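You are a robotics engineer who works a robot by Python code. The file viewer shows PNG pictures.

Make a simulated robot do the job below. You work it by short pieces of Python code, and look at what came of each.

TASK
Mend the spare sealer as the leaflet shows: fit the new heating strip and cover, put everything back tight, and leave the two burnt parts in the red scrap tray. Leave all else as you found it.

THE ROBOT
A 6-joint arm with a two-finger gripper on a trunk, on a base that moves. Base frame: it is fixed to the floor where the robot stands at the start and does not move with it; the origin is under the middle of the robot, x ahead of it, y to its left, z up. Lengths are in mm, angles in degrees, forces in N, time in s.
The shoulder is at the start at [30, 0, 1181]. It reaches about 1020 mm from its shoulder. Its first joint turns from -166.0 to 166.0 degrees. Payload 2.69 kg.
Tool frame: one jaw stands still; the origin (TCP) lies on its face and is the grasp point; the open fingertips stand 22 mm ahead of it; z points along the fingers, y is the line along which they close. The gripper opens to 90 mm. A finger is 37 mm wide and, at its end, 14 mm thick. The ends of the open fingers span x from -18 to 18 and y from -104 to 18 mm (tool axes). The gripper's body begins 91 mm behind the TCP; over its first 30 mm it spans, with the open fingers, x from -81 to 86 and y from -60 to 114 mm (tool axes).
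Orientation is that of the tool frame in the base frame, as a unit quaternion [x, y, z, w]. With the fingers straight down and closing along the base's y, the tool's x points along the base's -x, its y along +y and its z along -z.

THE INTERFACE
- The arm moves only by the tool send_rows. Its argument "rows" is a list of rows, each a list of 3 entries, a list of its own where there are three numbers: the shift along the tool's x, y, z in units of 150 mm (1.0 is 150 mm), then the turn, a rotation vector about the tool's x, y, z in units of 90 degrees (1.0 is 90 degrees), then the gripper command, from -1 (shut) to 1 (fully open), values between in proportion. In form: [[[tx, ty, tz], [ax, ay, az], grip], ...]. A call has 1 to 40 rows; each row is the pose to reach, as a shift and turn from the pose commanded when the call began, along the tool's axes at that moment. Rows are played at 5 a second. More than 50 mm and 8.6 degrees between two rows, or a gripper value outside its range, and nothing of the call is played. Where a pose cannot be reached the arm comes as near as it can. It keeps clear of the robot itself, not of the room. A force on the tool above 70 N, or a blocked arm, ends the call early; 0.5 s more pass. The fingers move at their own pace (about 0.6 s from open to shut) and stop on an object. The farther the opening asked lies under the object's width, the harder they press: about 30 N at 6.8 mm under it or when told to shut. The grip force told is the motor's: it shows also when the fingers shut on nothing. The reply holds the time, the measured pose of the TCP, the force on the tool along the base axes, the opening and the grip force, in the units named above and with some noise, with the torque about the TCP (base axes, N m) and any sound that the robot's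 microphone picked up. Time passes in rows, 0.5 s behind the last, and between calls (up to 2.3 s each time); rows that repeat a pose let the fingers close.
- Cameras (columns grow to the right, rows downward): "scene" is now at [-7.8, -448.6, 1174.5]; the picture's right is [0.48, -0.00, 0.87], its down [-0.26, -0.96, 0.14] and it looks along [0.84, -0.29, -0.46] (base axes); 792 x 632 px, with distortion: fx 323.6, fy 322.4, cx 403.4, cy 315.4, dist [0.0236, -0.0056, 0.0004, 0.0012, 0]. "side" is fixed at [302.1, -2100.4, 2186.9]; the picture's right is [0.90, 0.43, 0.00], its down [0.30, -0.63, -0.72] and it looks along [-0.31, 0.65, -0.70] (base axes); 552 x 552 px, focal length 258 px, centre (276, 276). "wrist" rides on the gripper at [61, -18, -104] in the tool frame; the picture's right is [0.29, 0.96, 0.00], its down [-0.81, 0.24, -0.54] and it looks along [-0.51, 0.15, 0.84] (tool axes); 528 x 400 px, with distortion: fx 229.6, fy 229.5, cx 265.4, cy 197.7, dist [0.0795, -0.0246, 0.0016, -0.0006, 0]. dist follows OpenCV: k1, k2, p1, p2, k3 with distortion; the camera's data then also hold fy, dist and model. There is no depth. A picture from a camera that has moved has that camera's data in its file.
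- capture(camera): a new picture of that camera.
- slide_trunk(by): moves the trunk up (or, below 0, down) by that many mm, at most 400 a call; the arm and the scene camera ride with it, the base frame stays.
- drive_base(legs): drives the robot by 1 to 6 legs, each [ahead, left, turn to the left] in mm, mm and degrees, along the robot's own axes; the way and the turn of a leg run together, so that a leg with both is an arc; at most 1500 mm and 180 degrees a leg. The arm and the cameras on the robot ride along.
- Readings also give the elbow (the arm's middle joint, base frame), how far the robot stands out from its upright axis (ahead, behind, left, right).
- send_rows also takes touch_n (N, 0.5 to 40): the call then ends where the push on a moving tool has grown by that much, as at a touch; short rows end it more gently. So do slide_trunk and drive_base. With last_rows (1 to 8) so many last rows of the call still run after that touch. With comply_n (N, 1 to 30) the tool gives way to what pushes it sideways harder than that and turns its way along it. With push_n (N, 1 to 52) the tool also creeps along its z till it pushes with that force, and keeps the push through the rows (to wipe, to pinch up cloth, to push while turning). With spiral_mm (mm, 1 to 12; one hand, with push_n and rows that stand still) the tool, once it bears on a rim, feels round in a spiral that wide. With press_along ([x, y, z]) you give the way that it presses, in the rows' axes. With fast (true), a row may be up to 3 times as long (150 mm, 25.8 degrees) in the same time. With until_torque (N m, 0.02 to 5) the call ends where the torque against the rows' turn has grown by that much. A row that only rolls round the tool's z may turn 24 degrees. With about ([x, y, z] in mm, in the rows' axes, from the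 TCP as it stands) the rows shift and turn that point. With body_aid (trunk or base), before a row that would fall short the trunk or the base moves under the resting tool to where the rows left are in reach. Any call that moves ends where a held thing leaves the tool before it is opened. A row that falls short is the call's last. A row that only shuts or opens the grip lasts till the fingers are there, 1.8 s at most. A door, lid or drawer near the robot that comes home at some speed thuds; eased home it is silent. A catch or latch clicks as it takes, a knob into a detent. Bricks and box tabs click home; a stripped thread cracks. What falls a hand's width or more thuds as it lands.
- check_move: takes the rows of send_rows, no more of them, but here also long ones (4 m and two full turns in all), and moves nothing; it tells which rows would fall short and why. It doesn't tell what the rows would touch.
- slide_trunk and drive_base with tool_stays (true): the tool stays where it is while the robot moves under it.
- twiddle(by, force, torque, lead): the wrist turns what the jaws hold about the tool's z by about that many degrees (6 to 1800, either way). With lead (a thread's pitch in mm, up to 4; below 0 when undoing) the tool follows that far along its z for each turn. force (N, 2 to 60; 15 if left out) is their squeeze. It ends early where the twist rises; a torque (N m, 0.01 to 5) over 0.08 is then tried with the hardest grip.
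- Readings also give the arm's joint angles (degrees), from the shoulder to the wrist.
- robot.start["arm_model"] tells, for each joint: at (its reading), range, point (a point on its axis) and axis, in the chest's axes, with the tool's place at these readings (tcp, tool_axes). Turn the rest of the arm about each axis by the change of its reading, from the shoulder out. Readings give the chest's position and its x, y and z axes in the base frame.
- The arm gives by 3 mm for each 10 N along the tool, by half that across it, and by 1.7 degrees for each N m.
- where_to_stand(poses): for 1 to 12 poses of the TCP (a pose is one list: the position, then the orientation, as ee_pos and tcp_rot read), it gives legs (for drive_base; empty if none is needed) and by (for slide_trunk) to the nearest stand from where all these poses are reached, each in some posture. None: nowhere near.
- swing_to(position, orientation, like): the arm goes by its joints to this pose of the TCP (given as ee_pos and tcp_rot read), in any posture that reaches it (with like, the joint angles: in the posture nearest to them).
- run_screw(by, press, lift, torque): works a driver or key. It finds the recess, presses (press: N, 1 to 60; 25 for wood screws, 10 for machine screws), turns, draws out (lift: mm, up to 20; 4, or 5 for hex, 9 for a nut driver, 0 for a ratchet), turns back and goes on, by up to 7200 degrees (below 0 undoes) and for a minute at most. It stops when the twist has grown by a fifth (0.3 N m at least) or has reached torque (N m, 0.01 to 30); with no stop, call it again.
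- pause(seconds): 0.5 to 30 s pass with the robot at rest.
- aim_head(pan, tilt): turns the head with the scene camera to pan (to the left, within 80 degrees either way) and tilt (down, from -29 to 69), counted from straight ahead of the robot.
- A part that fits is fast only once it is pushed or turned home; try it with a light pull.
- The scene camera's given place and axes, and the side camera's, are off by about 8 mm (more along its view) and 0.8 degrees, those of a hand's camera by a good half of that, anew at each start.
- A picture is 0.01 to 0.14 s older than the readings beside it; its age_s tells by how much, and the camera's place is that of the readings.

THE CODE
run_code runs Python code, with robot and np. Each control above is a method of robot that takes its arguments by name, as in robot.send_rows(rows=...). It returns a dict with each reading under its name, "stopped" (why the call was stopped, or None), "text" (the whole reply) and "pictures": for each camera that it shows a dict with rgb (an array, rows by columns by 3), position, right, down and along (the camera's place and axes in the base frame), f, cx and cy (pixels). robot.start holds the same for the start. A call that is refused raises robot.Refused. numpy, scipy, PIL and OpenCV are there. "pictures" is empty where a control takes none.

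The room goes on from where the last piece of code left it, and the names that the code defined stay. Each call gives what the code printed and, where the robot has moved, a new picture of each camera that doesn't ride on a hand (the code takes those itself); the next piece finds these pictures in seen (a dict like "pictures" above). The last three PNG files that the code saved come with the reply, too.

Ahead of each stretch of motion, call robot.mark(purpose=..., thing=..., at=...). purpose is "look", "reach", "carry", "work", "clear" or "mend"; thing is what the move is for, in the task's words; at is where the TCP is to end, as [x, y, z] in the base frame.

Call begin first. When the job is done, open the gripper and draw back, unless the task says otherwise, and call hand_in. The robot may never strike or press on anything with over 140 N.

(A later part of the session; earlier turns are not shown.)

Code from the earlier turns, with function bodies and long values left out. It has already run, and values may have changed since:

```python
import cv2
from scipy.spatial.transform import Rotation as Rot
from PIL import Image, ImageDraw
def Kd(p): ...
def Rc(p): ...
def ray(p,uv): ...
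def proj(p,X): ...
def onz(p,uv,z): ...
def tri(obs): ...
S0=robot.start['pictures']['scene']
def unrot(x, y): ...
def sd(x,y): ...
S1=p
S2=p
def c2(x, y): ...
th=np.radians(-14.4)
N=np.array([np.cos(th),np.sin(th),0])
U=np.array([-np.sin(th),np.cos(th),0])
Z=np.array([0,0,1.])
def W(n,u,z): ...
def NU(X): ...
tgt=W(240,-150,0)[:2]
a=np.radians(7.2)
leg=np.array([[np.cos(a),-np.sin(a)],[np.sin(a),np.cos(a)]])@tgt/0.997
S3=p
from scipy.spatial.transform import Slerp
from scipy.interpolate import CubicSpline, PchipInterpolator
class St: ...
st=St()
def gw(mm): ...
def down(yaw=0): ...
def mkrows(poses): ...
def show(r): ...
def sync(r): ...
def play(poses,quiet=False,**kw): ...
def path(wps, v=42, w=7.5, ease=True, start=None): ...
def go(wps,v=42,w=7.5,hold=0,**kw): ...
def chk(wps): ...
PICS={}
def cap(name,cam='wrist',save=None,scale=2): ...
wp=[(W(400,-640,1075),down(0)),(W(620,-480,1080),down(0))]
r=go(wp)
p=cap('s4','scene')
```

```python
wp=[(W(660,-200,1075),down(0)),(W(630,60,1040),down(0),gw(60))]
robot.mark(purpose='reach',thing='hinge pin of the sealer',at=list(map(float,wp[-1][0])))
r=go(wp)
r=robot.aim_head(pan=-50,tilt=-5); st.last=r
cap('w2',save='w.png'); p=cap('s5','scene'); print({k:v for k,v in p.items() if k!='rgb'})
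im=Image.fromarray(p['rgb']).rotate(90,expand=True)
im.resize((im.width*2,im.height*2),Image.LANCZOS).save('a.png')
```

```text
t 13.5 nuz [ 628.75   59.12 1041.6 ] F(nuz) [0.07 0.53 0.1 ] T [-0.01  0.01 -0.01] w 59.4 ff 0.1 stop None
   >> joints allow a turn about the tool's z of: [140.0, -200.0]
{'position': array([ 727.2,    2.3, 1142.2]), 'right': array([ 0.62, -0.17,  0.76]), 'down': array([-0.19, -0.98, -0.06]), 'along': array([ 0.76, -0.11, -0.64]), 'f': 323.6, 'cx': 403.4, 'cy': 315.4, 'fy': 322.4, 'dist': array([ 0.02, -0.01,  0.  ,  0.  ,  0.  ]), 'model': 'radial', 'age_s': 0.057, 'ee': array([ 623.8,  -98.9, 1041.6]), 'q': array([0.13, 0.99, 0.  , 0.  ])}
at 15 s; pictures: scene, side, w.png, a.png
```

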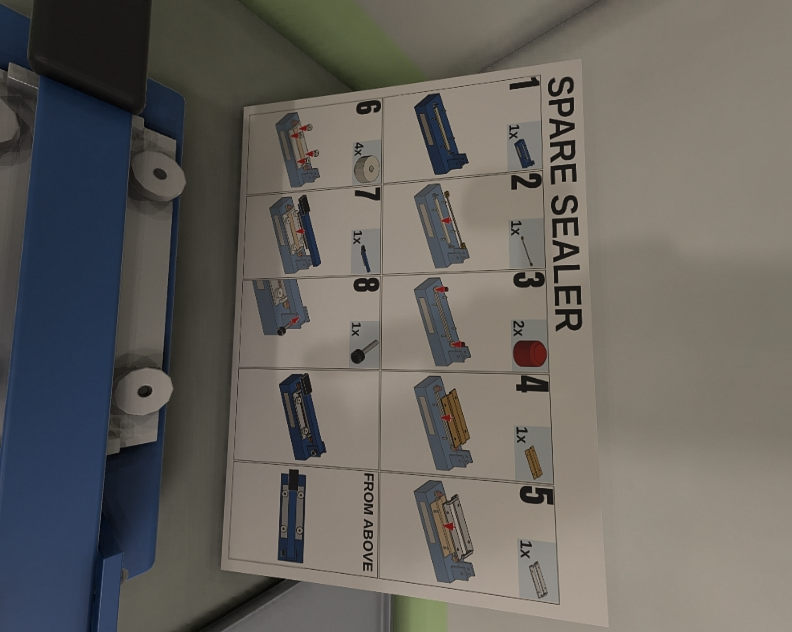

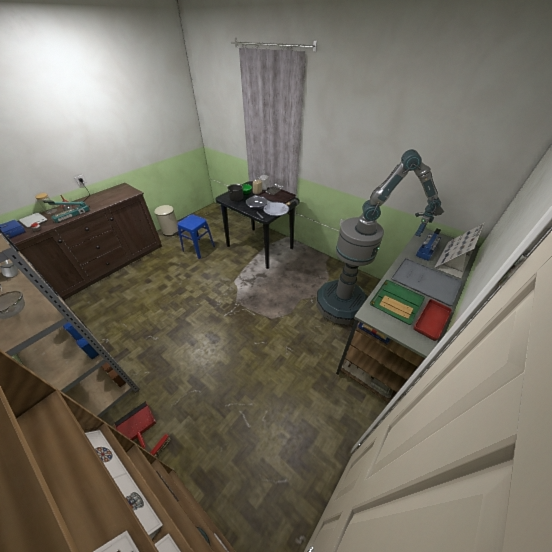

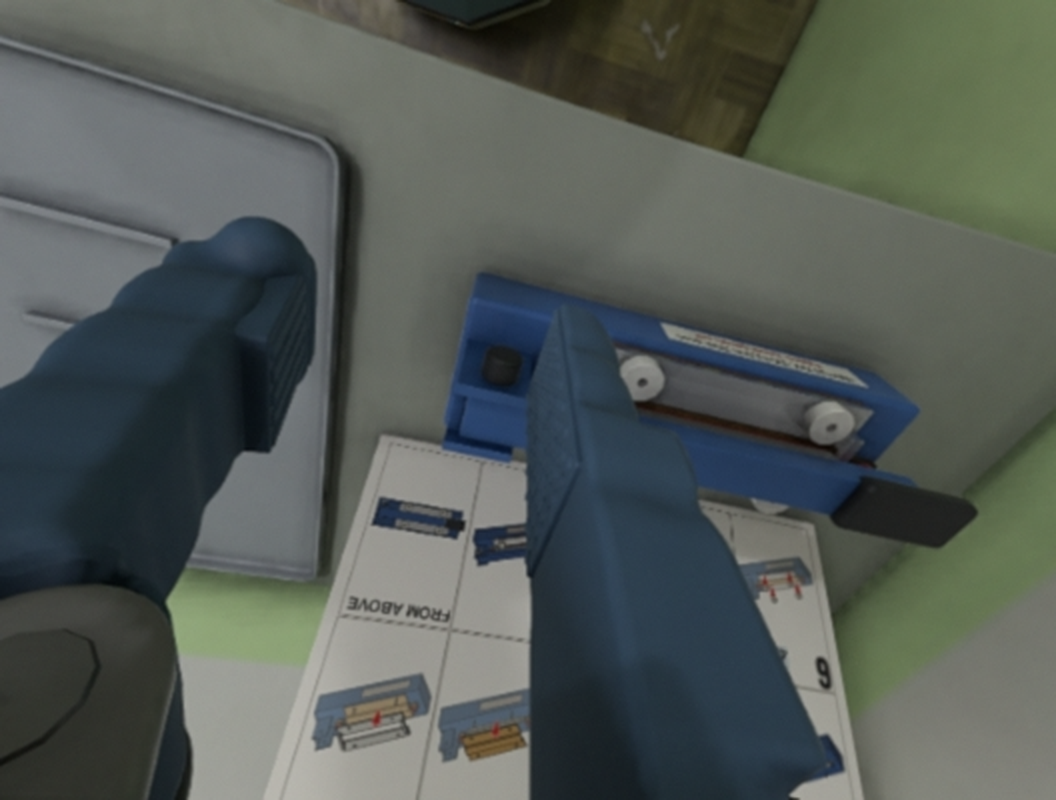

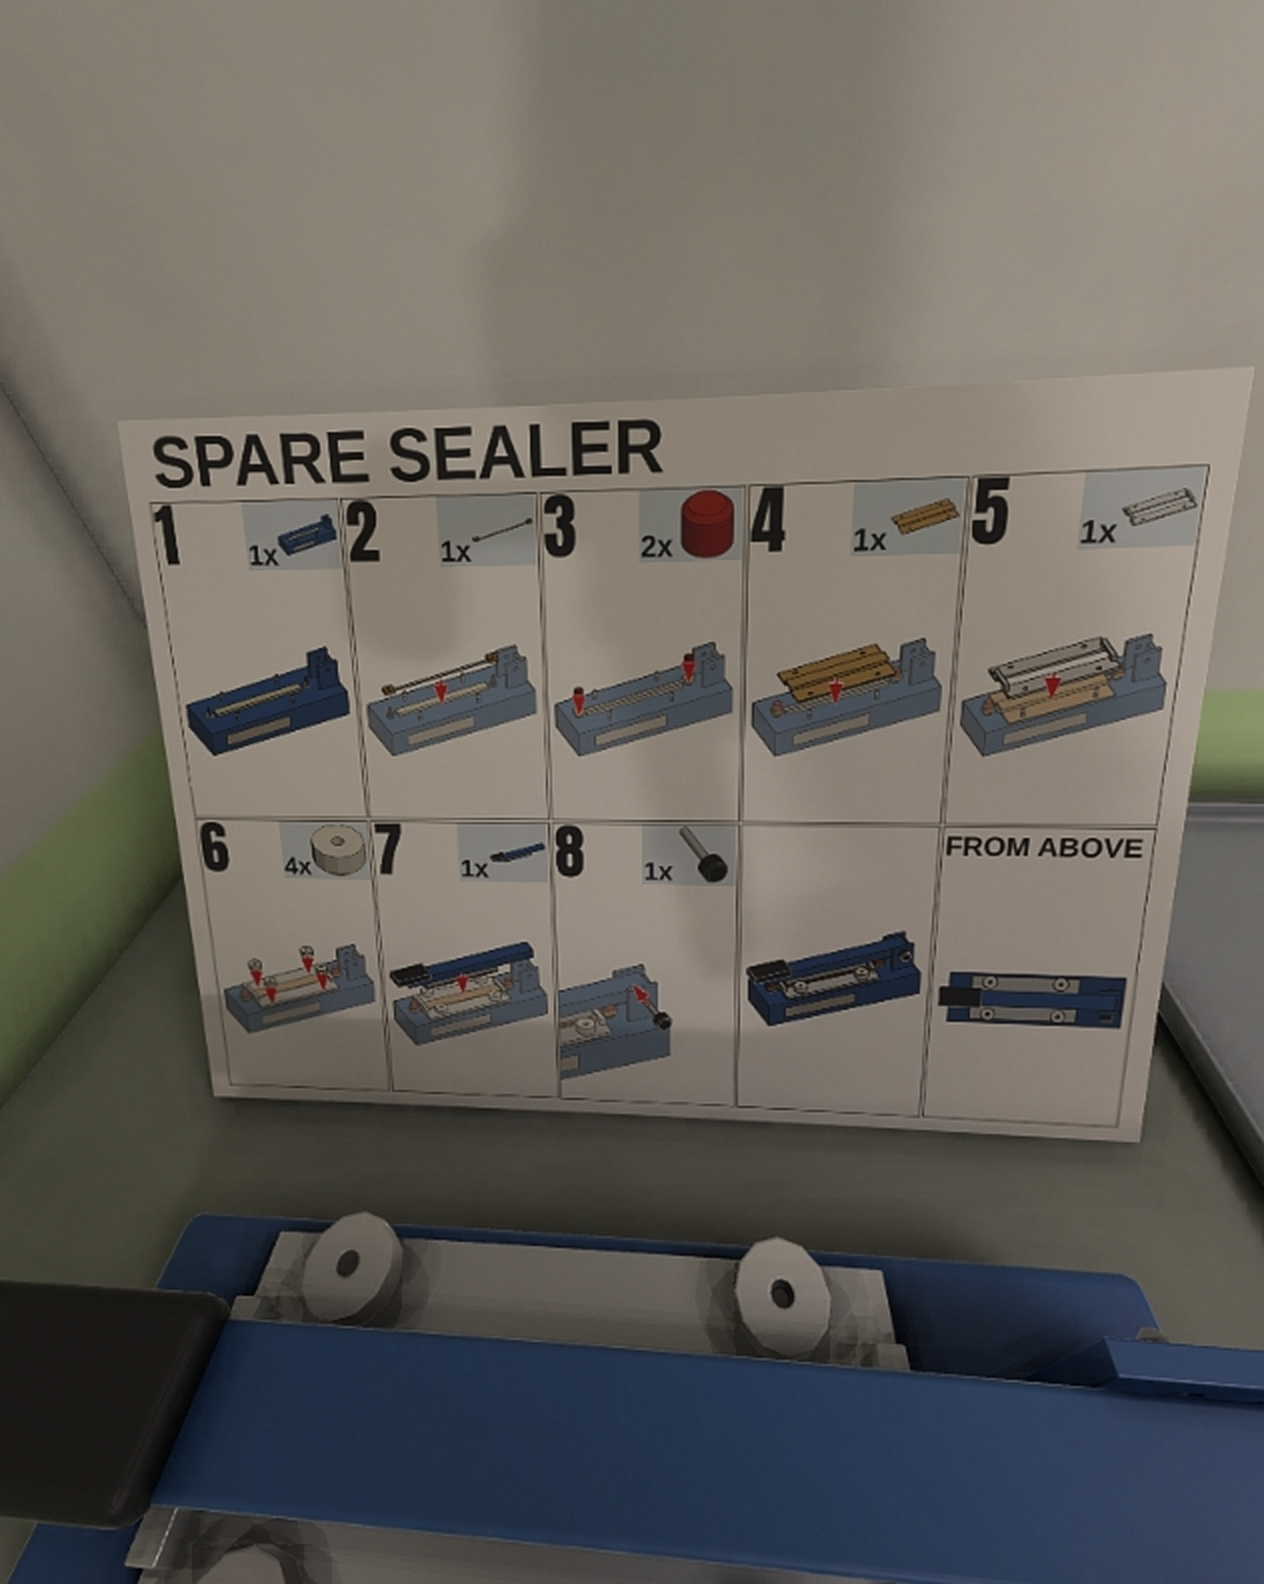

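```python
def zoom(p,box,fn,s=4,rot=0,gain=1.0,grid=0,pts=None):
    a=np.clip(p['rgb'].astype(float)*gain,0,255).astype(np.uint8)
    im=Image.fromarray(a).crop(box); im=im.resize((im.width*s,im.height*s),Image.BICUBIC)
    d=ImageDraw.Draw(im)
    if grid:
        for x in range((box[0]//grid+1)*grid,box[2],grid):
            X=(x-box[0]+.5)*s; d.line([(X,0),(X,8)],fill='yellow'); d.text((X+2,8),str(x),fill='yellow')
        for y in range((box[1]//grid+1)*grid,box[3],grid):
            Y=(y-box[1]+.5)*s; d.line([(0,Y),(8,Y)],fill='yellow'); d.text((10,Y-5),str(y),fill='yellow')
    if pts is not None:
        for q in pts:
            X=(q[0]-box[0]+.5)*s;Y=(q[1]-box[1]+.5)*s; d.ellipse([X-2,Y-2,X+2,Y+2],fill=(0,255,0))
    if rot: im=im.rotate(rot,expand=True)
    im.save(fn); return im
p=PICS['s5']
A=zoom(p,(405,85,485,375),'t.png',s=6,rot=90,gain=1.6)
B=zoom(p,(405,300,485,590),'t.png',s=6,rot=90,gain=1.6)
C=zoom(p,(240,100,330,390),'t.png',s=6,rot=90,gain=1.6)
D=zoom(p,(260,290,340,580),'t.png',s=6,rot=90,gain=1.6)
im=Image.new('RGB',(1740,960)); im.paste(A,(0,0)); im.paste(B,(0,480)); im.save('a.png')
im=Image.new('RGB',(1740,1020)); im.paste(C,(0,0)); im.paste(D,(0,540)); im.save('b.png')
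r=robot.aim_head(pan=-20,tilt=0); st.last=r
p=cap('s6','scene'); print({k:v for k,v in p.items() if k!='rgb'})
zoom(p,(250,0,600,632),'c.png',s=3,rot=90,gain=1.6)
```

```text
{'position': array([ 685.9,    4.5, 1110.9]), 'right': array([ 0.91, -0.24,  0.34]), 'down': array([-0.25, -0.97, -0.  ]), 'along': array([ 0.33, -0.08, -0.94]), 'f': 323.6, 'cx': 403.4, 'cy': 315.4, 'fy': 322.4, 'dist': array([ 0.02, -0.01,  0.  ,  0.  ,  0.  ]), 'model': 'radial', 'age_s': 0.046, 'ee': array([ 623.8,  -98.9, 1041.6]), 'q': array([0.13, 0.99, 0.  , 0.  ])}
at 16 s; pictures: scene, side, a.png, b.png, c.png
```

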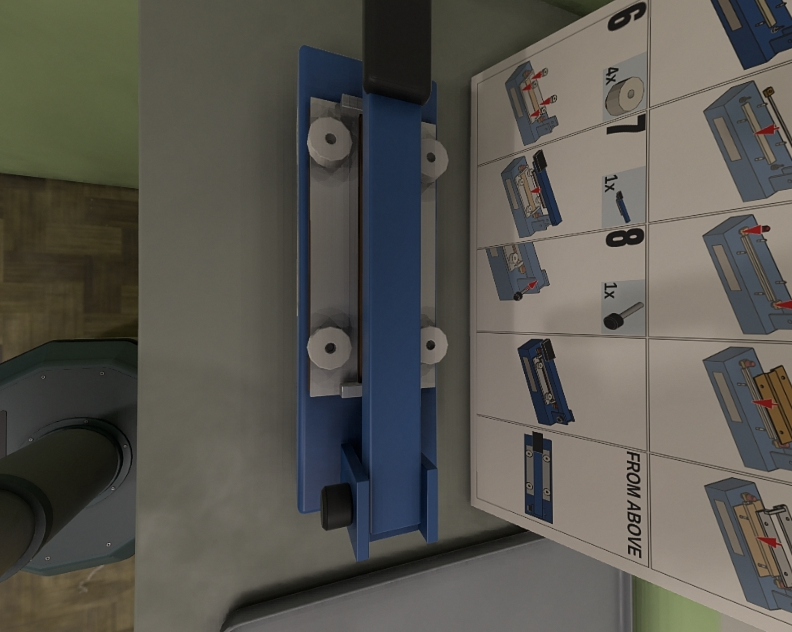

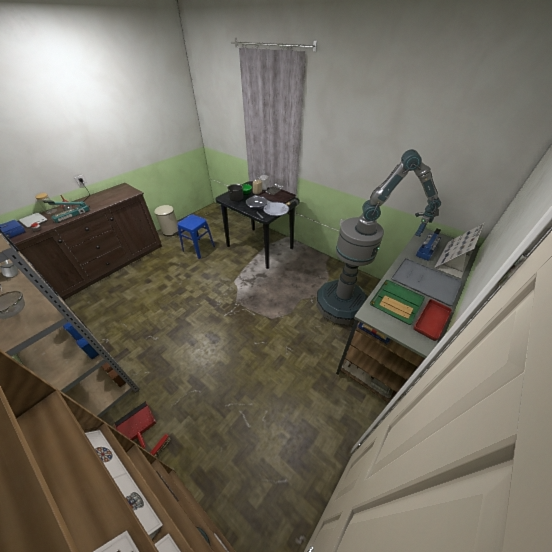

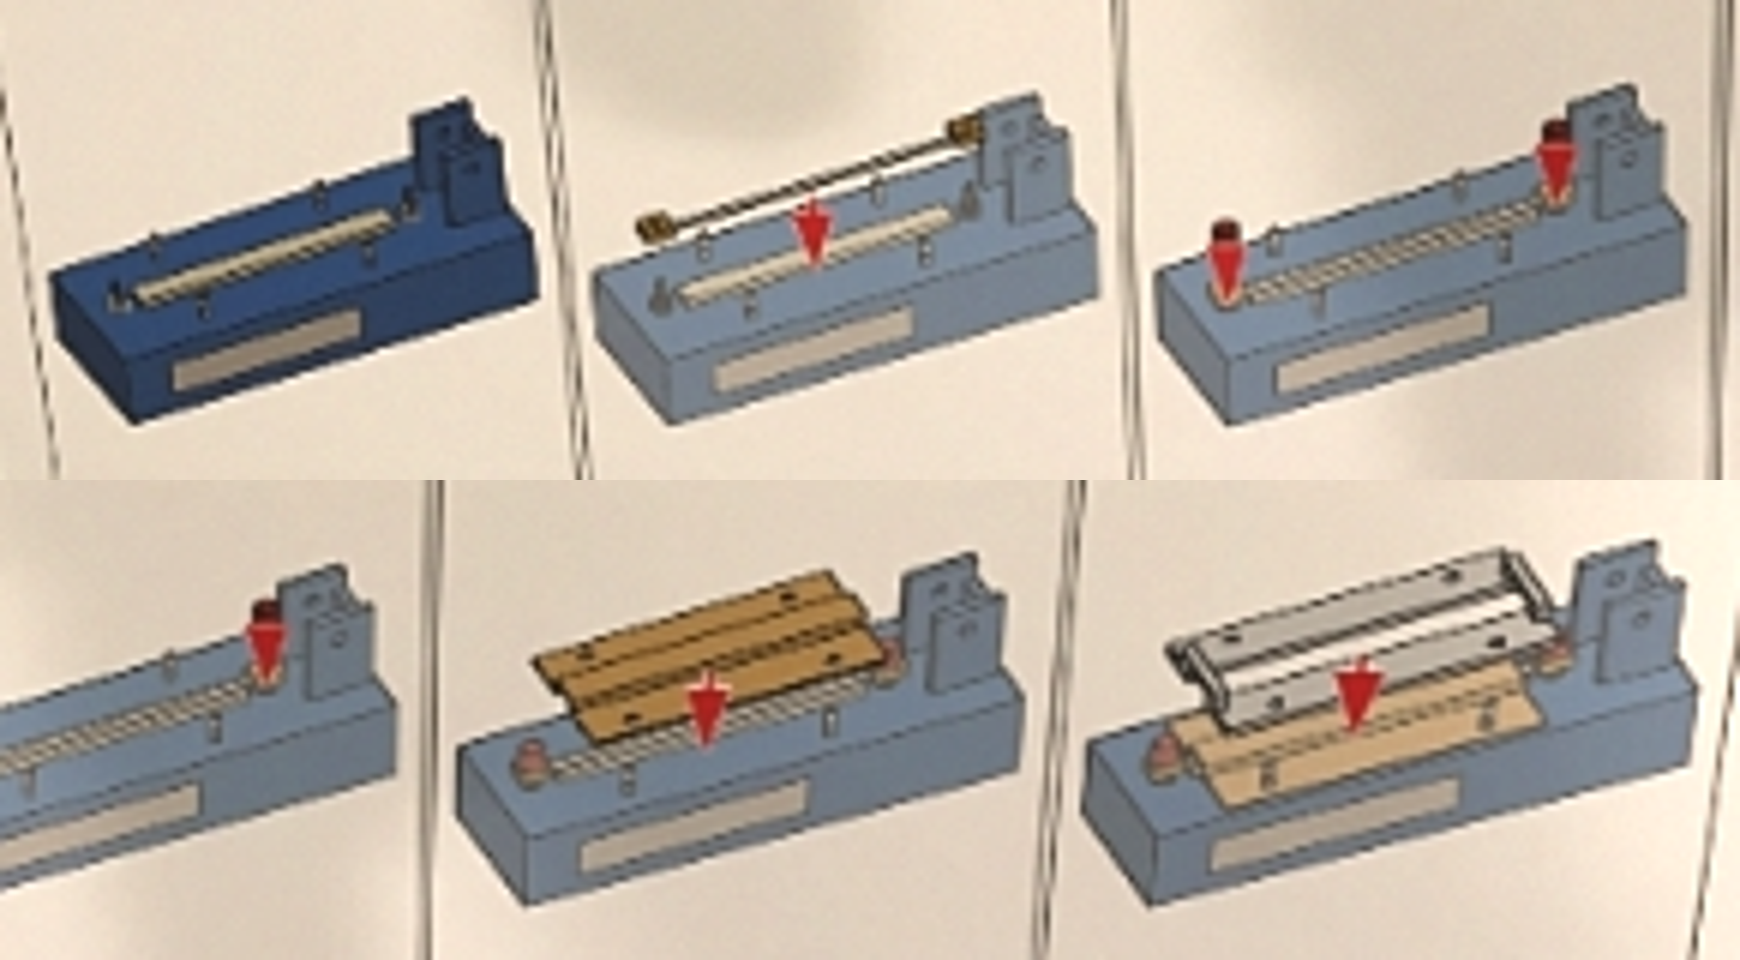

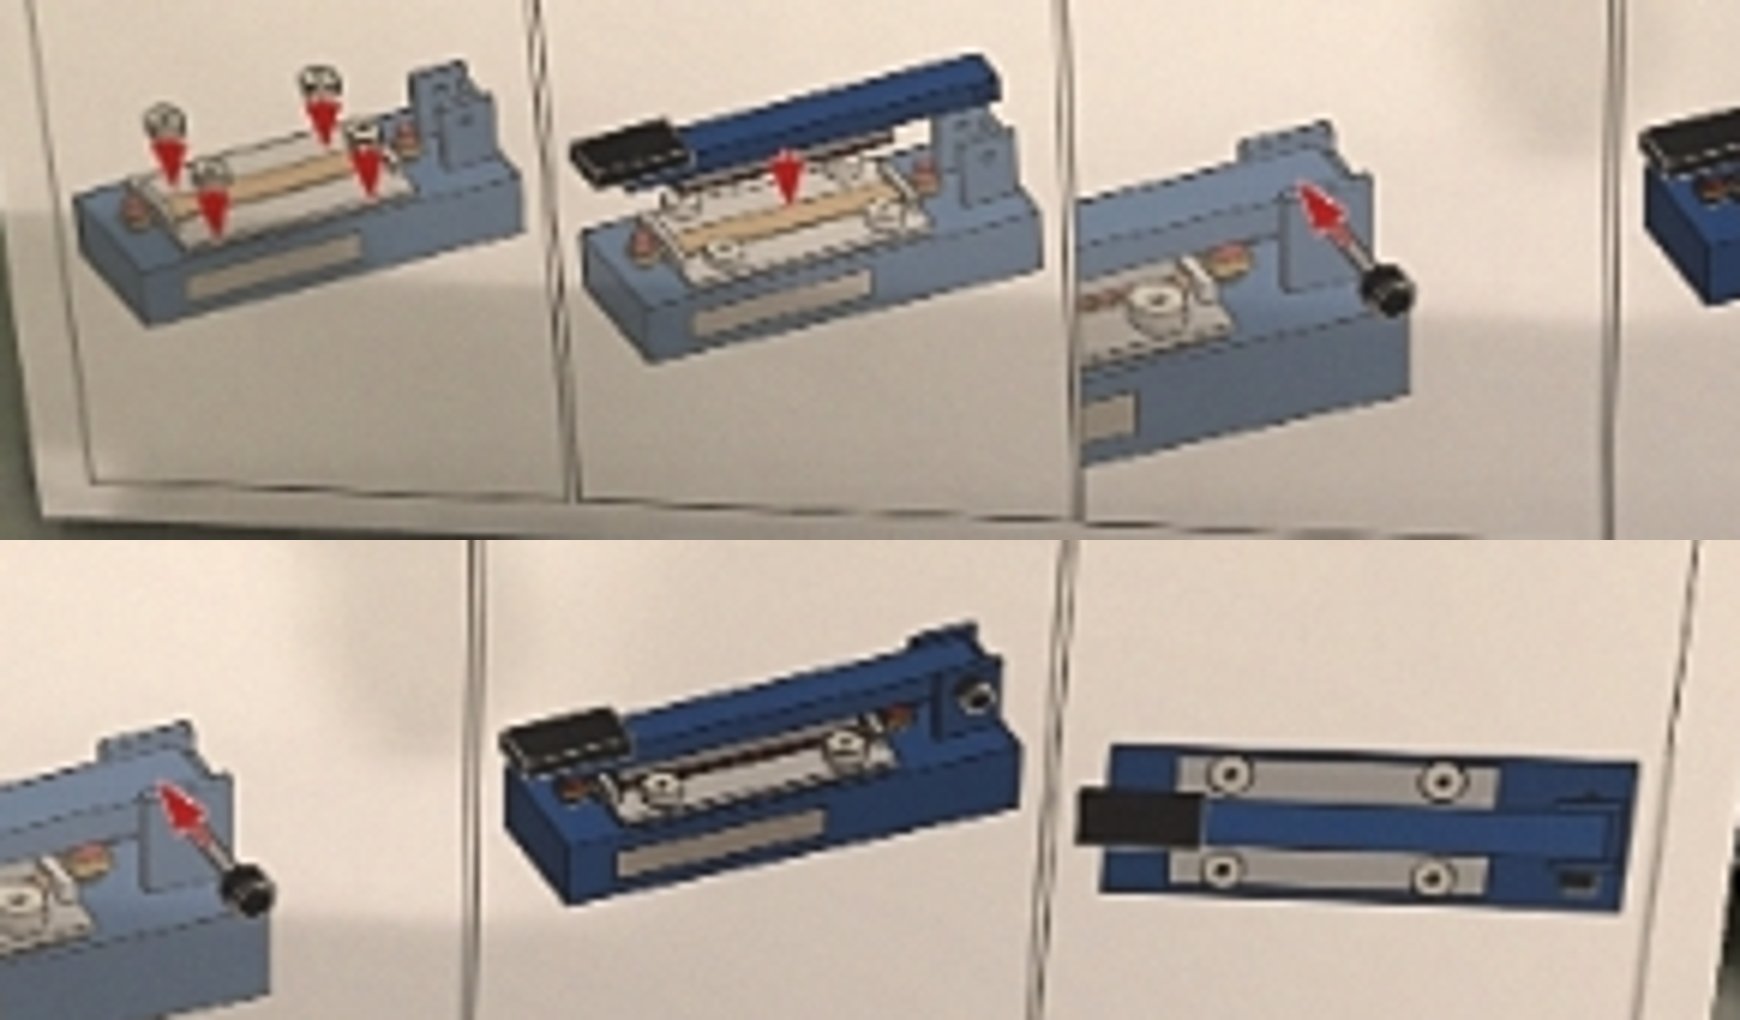

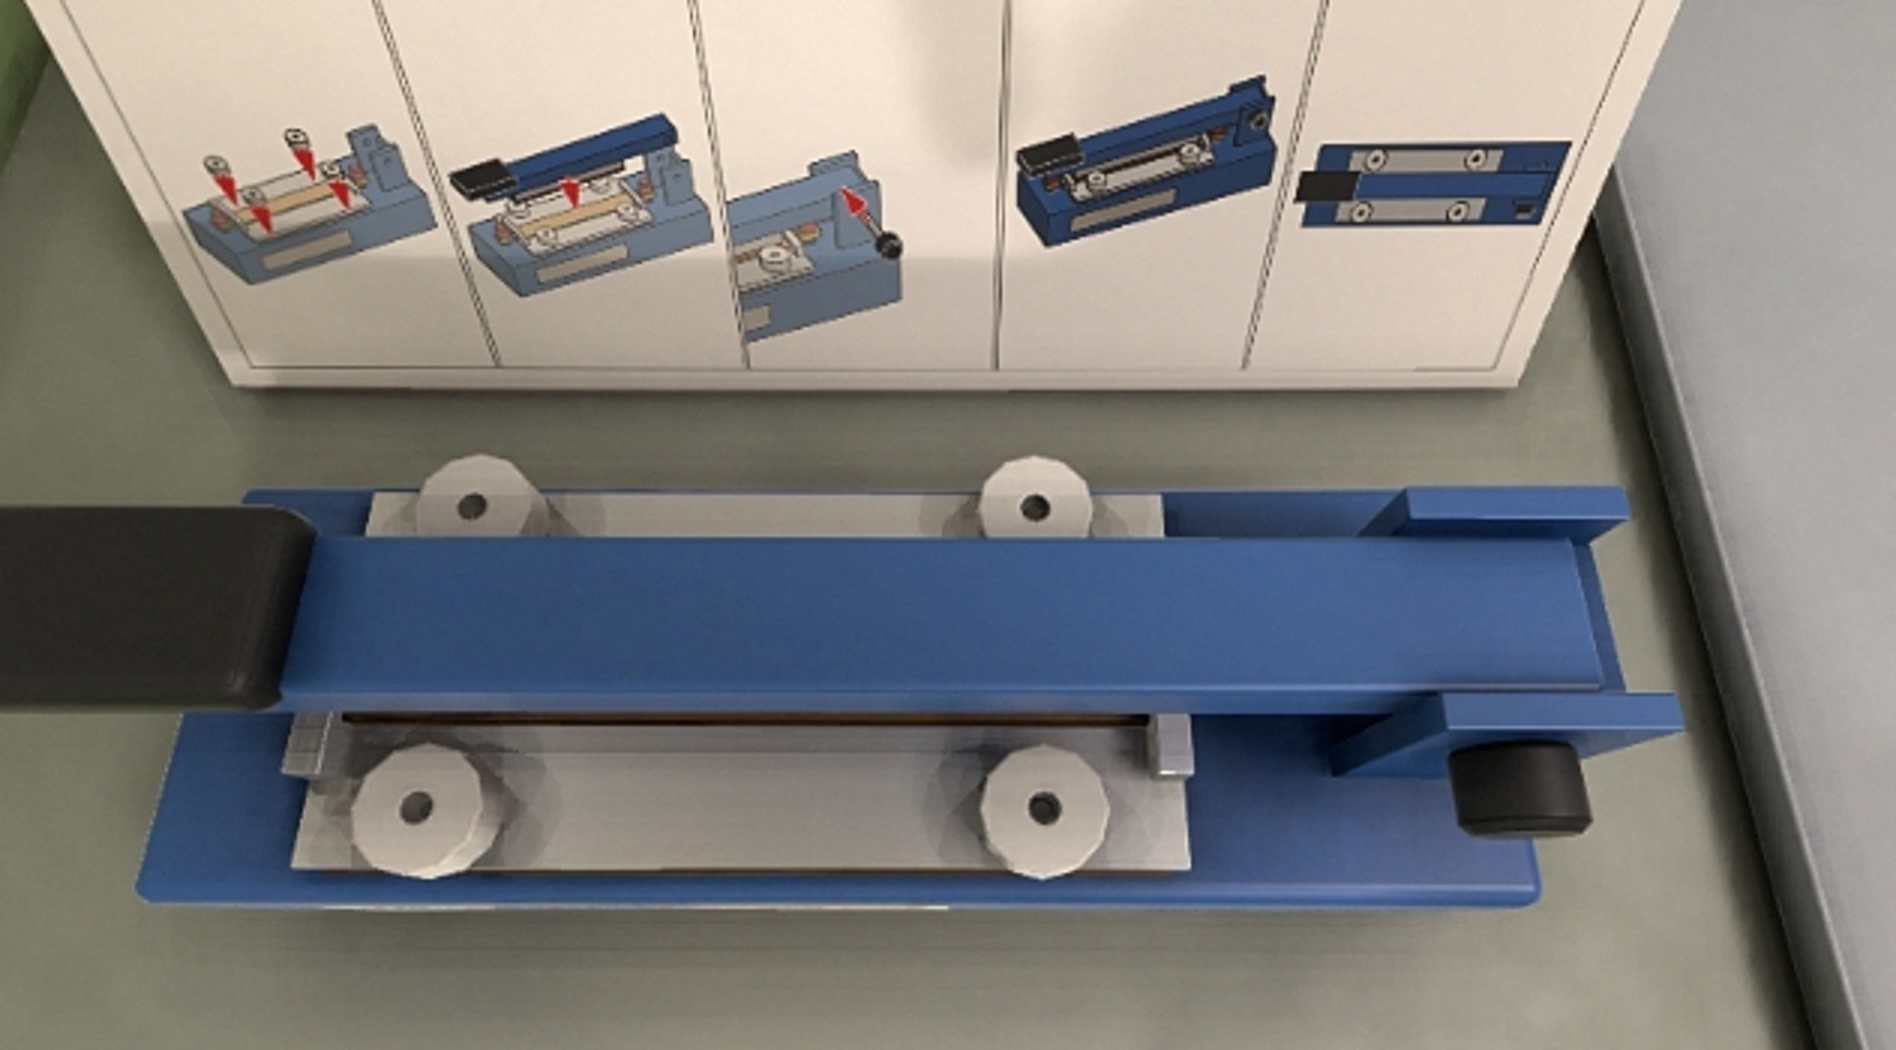

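```python
PICS['s3']=dict(S3)
zoom(PICS['w2'],(200,120,500,290),'a.png',s=6,gain=1.3,grid=10)
zoom(PICS['s6'],(280,300,480,580),'b.png',s=6,gain=1.7,grid=10)
zoom(PICS['s3'],(300,100,400,240),'c.png',s=10,gain=1.7,grid=10)
```

```text
at 16 s; pictures: a.png, b.png, c.png
```

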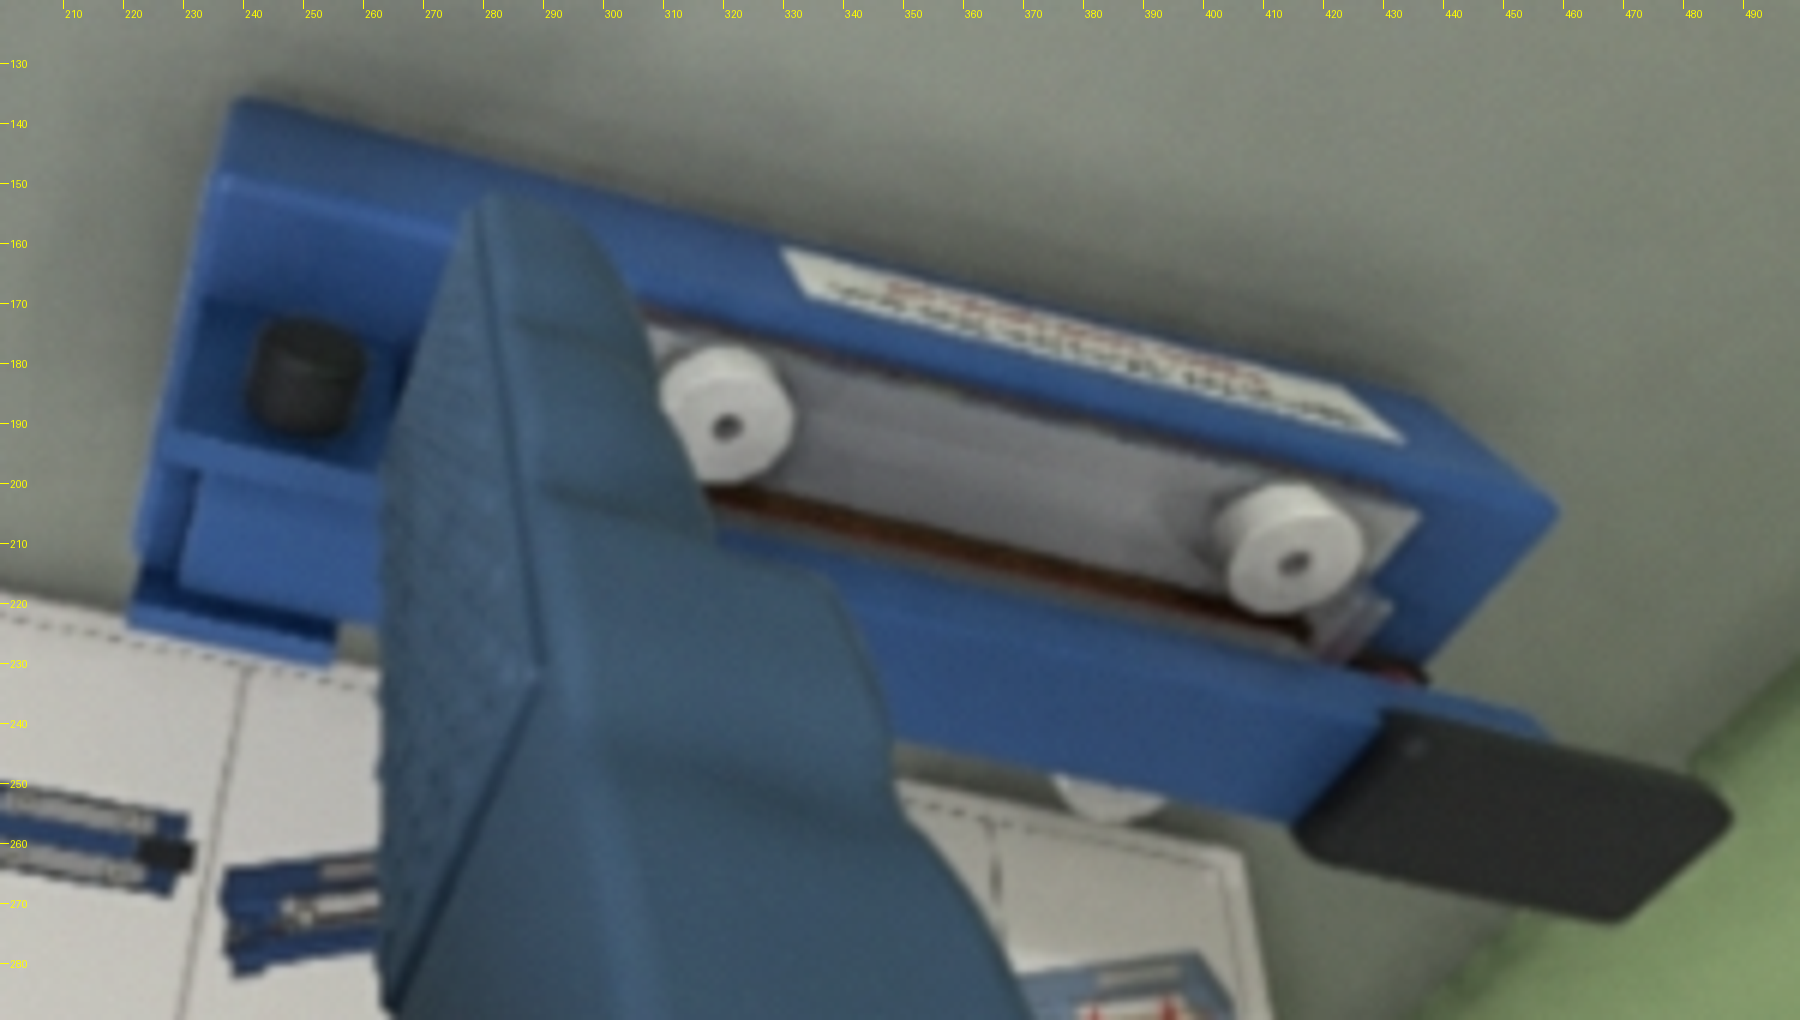

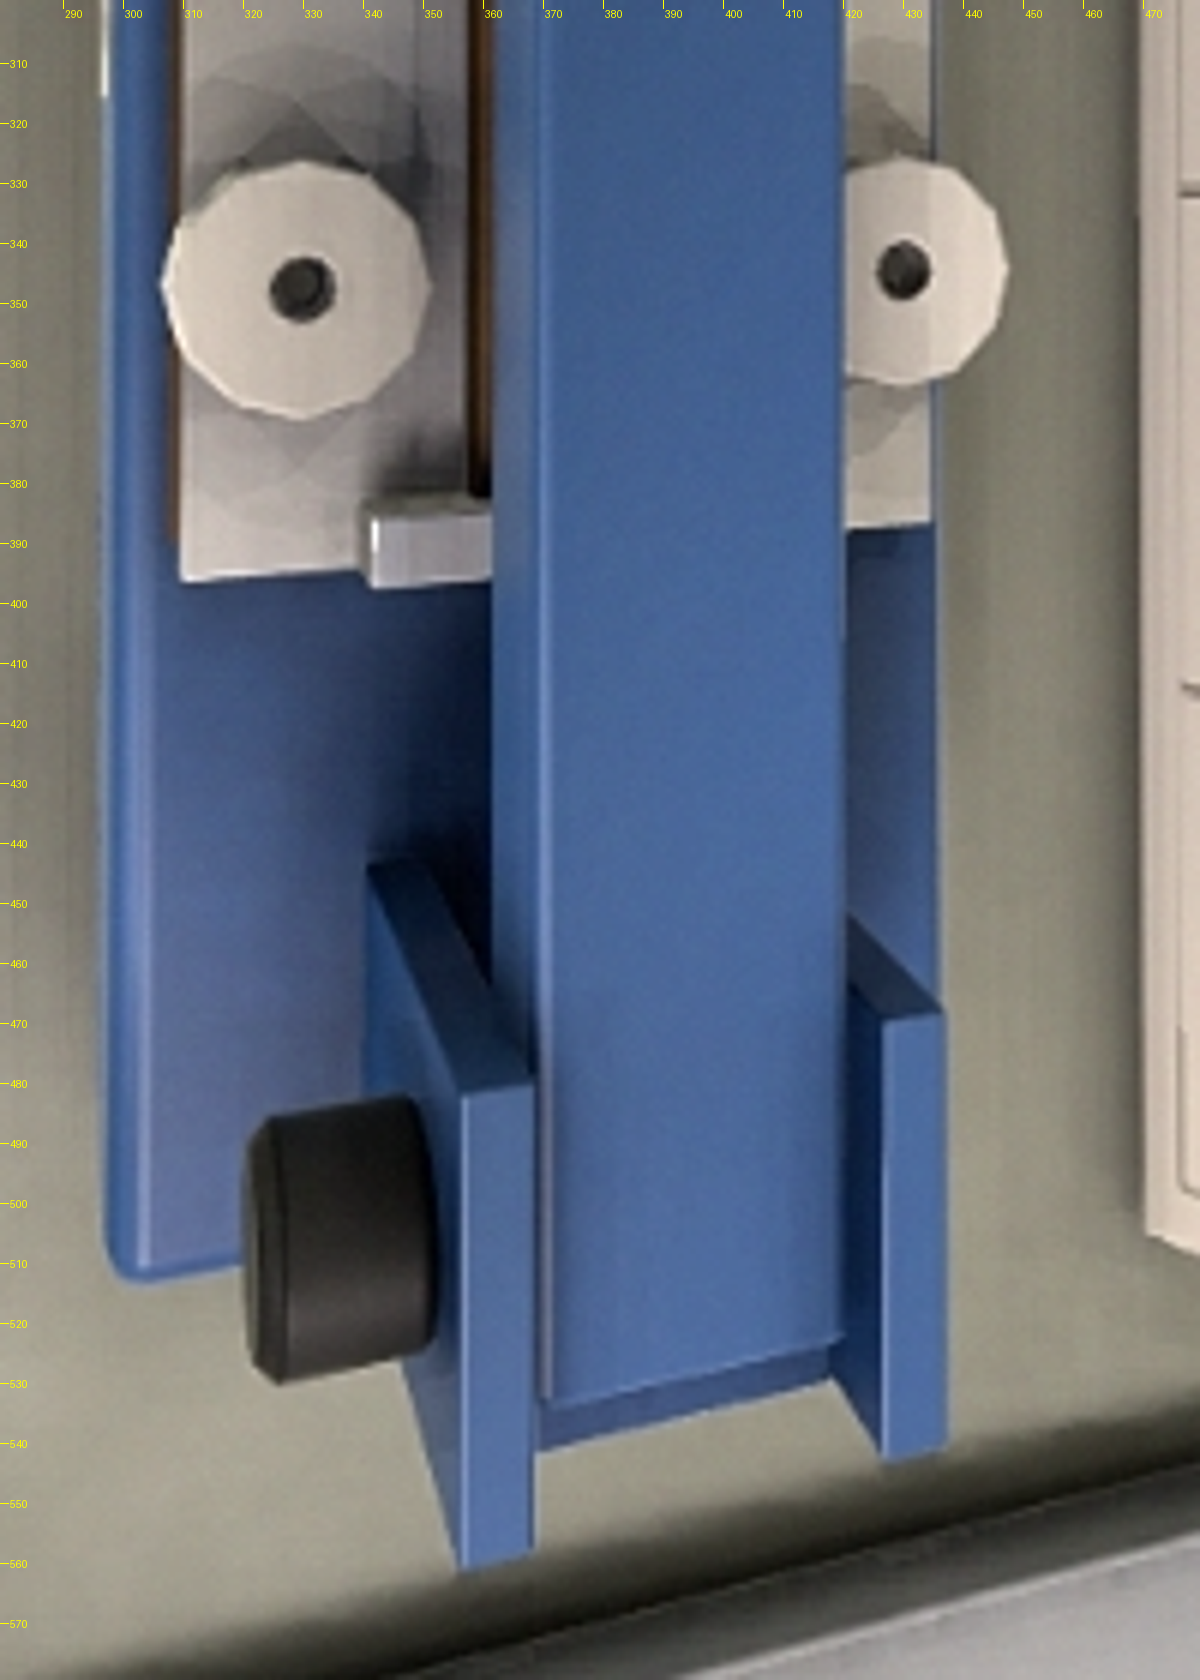

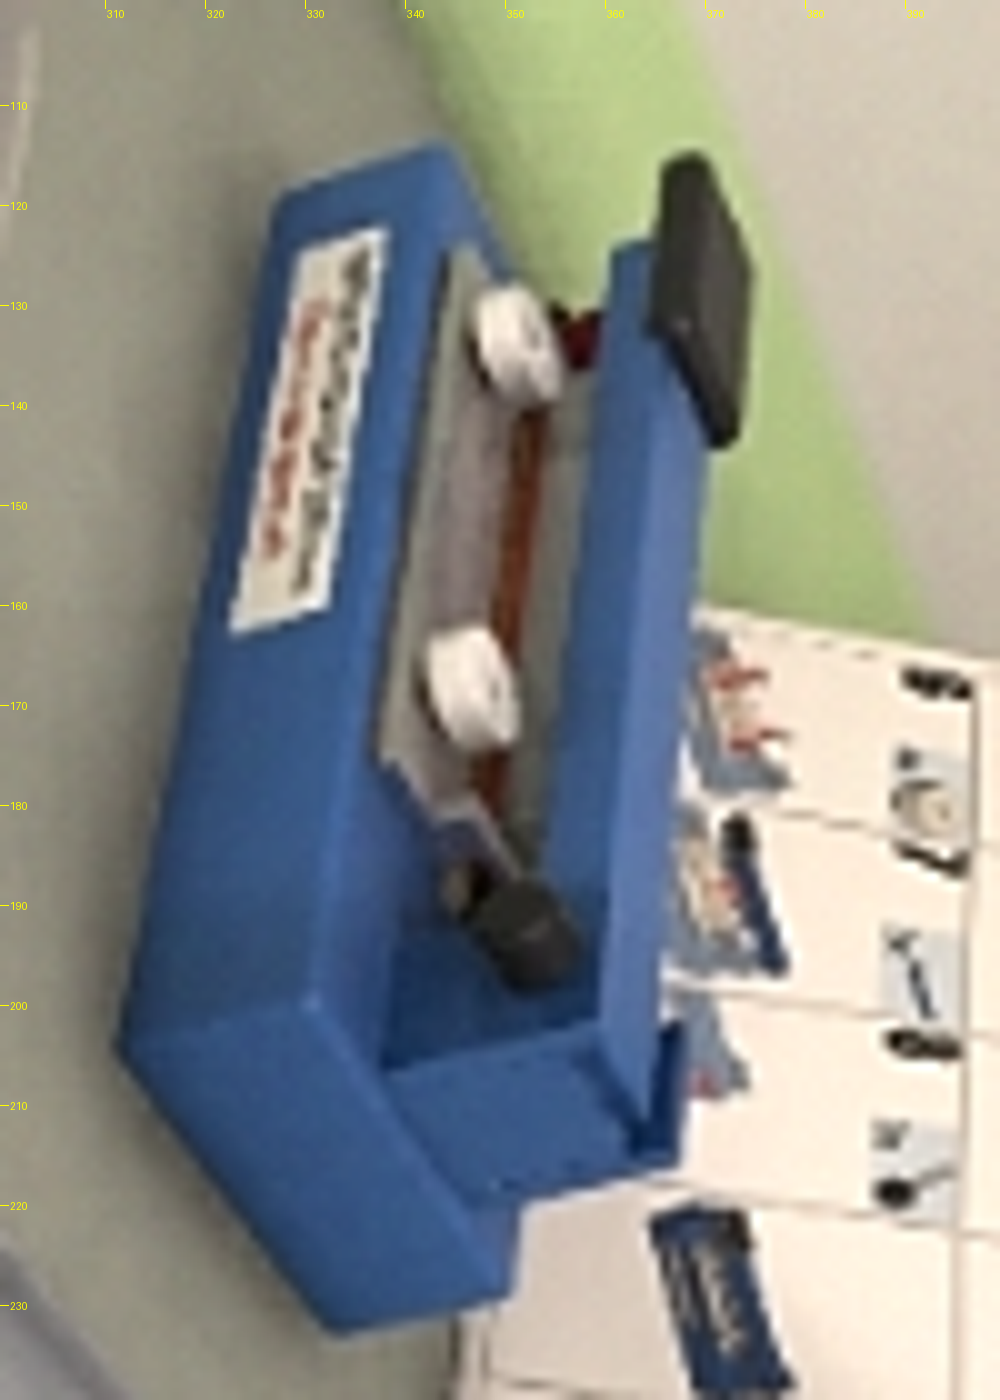

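```python
from scipy.optimize import least_squares
for k,p in PICS.items(): p['cam']='wrist' if p['rgb'].shape[0]==400 else 'scene'
CAL={'scene':np.zeros(6),'wrist':np.zeros(6)}; DP={}
def cor(name,cal=None,dp=None):
    p=PICS[name]; cam='wrist' if p['rgb'].shape[0]==400 else 'scene'
    c=(cal or CAL)[cam]; R=Rc(p); q=dict(p)
    pos=np.array(p['position'],float)+R@c[:3]; R2=R@Rot.from_rotvec(np.radians(c[3:])).as_matrix()
    e=(DP if dp is None else dp).get(name)
    if e is not None:
        pos=pos+e[:3]; R2=Rot.from_rotvec(np.radians(e[3:])).as_matrix()@R2
    q['position']=pos;q['right'],q['down'],q['along']=R2.T; return q
def T3(*obs):
    X,e=tri([(cor(n),uv) for n,uv in obs]); return NU(X),e
def OZ(n,uv,z): return NU(onz(cor(n),uv,z))
def PJ(n,X): return proj(cor(n),[W(*x) for x in np.atleast_2d(X)])
def rect(name,O,ex,ey,w,h,res):
    p=cor(name); gx,gy=np.meshgrid(np.arange(w),np.arange(h))
    X=O+(gx.reshape(-1,1)*ex+gy.reshape(-1,1)*ey)*res
    uv=proj(p,X).astype(np.float32); c=(X-p['position'])@Rc(p)
    bad=(c[:,2]<=1)|(np.hypot(c[:,0],c[:,1])/np.maximum(c[:,2],1e-6)>1.7); uv[bad]=-100
    uv=uv.reshape(h,w,2)
    return cv2.remap(p['rgb'],uv[...,0],uv[...,1],cv2.INTER_CUBIC),uv
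# leaflet plane
Lbl=T3(('s5',(243.5,106.5)),('s6',(471,76.5)));Lbr=T3(('s5',(220.5,569.5)),('s6',(470.5,504.5)),('s4',(110.5,166.5)),('w2',(191.5,217.5)));Ltr=T3(('s5',(608,626)),('s4',(378,209)));Ltl=T3(('s5',(581,59)),('s4',(390,40)))
print(Lbl,Lbr,Ltr,Ltl,sep='\n')
print('FR',T3(('s6',(329.8,347.7)),('w2',(320.7,190.7))))
print('FL',T3(('s6',(330.8,138.5)),('w2',(415.2,213.3))))
print('BR',T3(('s6',(430,344.5)),('s5',(144.5,391))))
print('BL',T3(('s6',(430.8,156.8)),('s5',(160.5,173.5))))
```

```text
(array([826.97, 399.92, 847.54]), [1.5, 1.5])
(array([830.65,  -9.07, 833.22]), [2.1, 2.1, 0.5, 1.6])
(array([ 979.01,  -10.14, 1092.54]), [1.2, 1.2])
(array([ 979.59,  407.22, 1098.38]), [4.0, 4.0])
FR (array([692.07, 153.38, 889.35]), [0.9, 0.9])
FL (array([695.34, 300.57, 877.08]), [1.3, 1.3])
BR (array([750.78, 157.29, 920.48]), [0.8, 0.8])
BL (array([752.93, 280.62, 917.94]), [1.3, 1.3])
at 16 s; pictures: none, as the robot has not moved
```

```python
TR=[]  # tracks: dict name->uv
def gray(a):
    g=cv2.cvtColor(a,cv2.COLOR_RGB2GRAY).astype(np.float32); return g
def plane_tracks(names,O,ex,ey,w,h,res,win=24,srch=30,thr=0.8,maxn=60,blur=1.5,mind=25):
    ims={n:rect(n,O,ex,ey,w,h,res) for n in names}
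    G={n:cv2.GaussianBlur(gray(ims[n][0]),(0,0),blur) for n in names}
    ref=names[0]
    valid={n:cv2.erode((ims[n][0].sum(2)>0).astype(np.uint8),np.ones((2*win+5,2*win+5),np.uint8)) for n in names}
    pts=cv2.goodFeaturesToTrack(G[ref],maxn,0.03,mind,mask=valid[ref],blockSize=11)[:,0].astype(int)
    out=[]
    for x,y in pts:
        if x<win or y<win or x>=w-win or y>=h-win: continue
        t=G[ref][y-win:y+win+1,x-win:x+win+1]; tr={ref:tuple(ims[ref][1][y,x])}
        for n in names[1:]:
            x0,y0=max(0,x-win-srch),max(0,y-win-srch)
            m=cv2.matchTemplate(G[n][y0:y+win+srch+1,x0:x+win+srch+1],t,cv2.TM_CCOEFF_NORMED)
            _,mx,_,(i,j)=cv2.minMaxLoc(m)
            if mx<thr or i in(0,m.shape[1]-1) or j in(0,m.shape[0]-1): continue
            dx=.5*(m[j,i-1]-m[j,i+1])/(m[j,i-1]-2*m[j,i]+m[j,i+1]);dy=.5*(m[j-1,i]-m[j+1,i])/(m[j-1,i]-2*m[j,i]+m[j+1,i])
            X,Y=x0+i+dx+win,y0+j+dy+win
            if not valid[n][int(Y),int(X)]: continue
            uv=ims[n][1]; tr[n]=(float(cv2.getRectSubPix(np.ascontiguousarray(uv[...,0]),(1,1),(X,Y))[0,0]),float(cv2.getRectSubPix(np.ascontiguousarray(uv[...,1]),(1,1),(X,Y))[0,0]))
        if len(tr)>1: out.append(tr)
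    return out,ims
def fproj(p,X):
    c=(X-p['position'])@np.array([p['right'],p['down'],p['along']]).T
    x=c[:,0]/c[:,2];y=c[:,1]/c[:,2];k1,k2,p1,p2,k3=p['dist'];r2=x*x+y*y;f=1+k1*r2+k2*r2*r2
    return np.c_[p['f']*(x*f+2*p1*x*y+p2*(r2+2*x*x))+p['cx'],p['fy']*(y*f+p1*(r2+2*y*y)+2*p2*x*y)+p['cy']]
from scipy.sparse import lil_matrix
def BA(tracks,sp=0.5,sa=0.08,verbose=True):
    global CAL,DP
    names=sorted({n for t in tracks for n in t}); ni={n:i for i,n in enumerate(names)}
    X0=np.array([tri([(cor(n),uv) for n,uv in t.items()])[0] for t in tracks])
    ob={n:([i for i,t in enumerate(tracks) if n in t],np.array([t[n] for t in tracks if n in t],float)) for n in names}
    k=12+6*len(names)
    x0=np.r_[CAL['scene'],CAL['wrist'],np.concatenate([DP.get(n,np.zeros(6)) for n in names]),X0.ravel()]
    def un(x): return {'scene':x[:6],'wrist':x[6:12]},{n:x[12+6*i:18+6*i] for n,i in ni.items()},x[k:].reshape(-1,3)
    def res(x):
        cal,dp,X=un(x); r=[]
        for n in names: r.append(((fproj(cor(n,cal,dp),X[ob[n][0]])-ob[n][1])/0.4).ravel())
        r.append(x[:12]/np.array([5,5,8,.6,.6,.6,3,3,5,.4,.4,.4]))
        r.append(x[12:k]/np.tile([sp]*3+[sa]*3,len(names)))
        return np.concatenate(r)
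    m=len(res(x0)); Sp=lil_matrix((m,len(x0)),dtype=int); row=0
    for n in names:
        for i in ob[n][0]:
            Sp[row:row+2,:12]=1;Sp[row:row+2,12+6*ni[n]:18+6*ni[n]]=1;Sp[row:row+2,k+3*i:k+3*i+3]=1;row+=2
    for i in range(k): Sp[row+i,i]=1
    from scipy.optimize._numdiff import approx_derivative,group_columns
    import scipy.sparse as sps, scipy.sparse.linalg as spl
    Sp=Sp.tocsr(); grp=group_columns(Sp); x=x0.copy()
    for it in range(15):
        r=res(x); J=approx_derivative(res,x,method='2-point',abs_step=1e-4,sparsity=(Sp,grp))
        w=np.ones(m); w[:row]=1/np.sqrt(1+(r[:row]/2)**2)
        J=sps.diags(w)@J; H=(J.T@J+1e-6*sps.eye(len(x))).tocsc(); dx=-spl.spsolve(H,J.T@(w*r)); x=x+dx
        if np.abs(dx[:k]).max()<2e-3: break
    CAL,dp,X=un(x); DP.update(dp)
    lu=spl.splu(H); sd_=np.sqrt([lu.solve(np.eye(len(x),1,-i).ravel())[i] for i in range(12)])
    err=np.zeros(len(tracks))
    for n in names:
        e=np.linalg.norm(fproj(cor(n),X[ob[n][0]])-ob[n][1],axis=1); err[ob[n][0]]=np.maximum(err[ob[n][0]],e)
        if verbose: print(n,len(e),'med %.2f max %.2f'%(np.median(e),e.max()),DP[n])
    print('CAL',CAL,'\nsd',sd_)
    return X,err
O=W(985,420,1102); ex=-U; ey=W(-149,0,-259)/np.hypot(149,259)
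tk,ims=plane_tracks(['s5','s6','s4','w2','w1','s3'],O,ex,ey,640,480,0.7,srch=35,thr=0.75)
print(len(tk),{n:sum(n in t for t in tk) for n in ims})
im=Image.new('RGB',(1920,960))
for i,n in enumerate(ims): im.paste(Image.fromarray(ims[n][0]),(640*(i%3),480*(i//3)))
im.save('a.png')
```

```text
55 {'s5': 55, 's6': 23, 's4': 55, 'w2': 18, 'w1': 10, 's3': 51}
at 16 s; pictures: a.png
```

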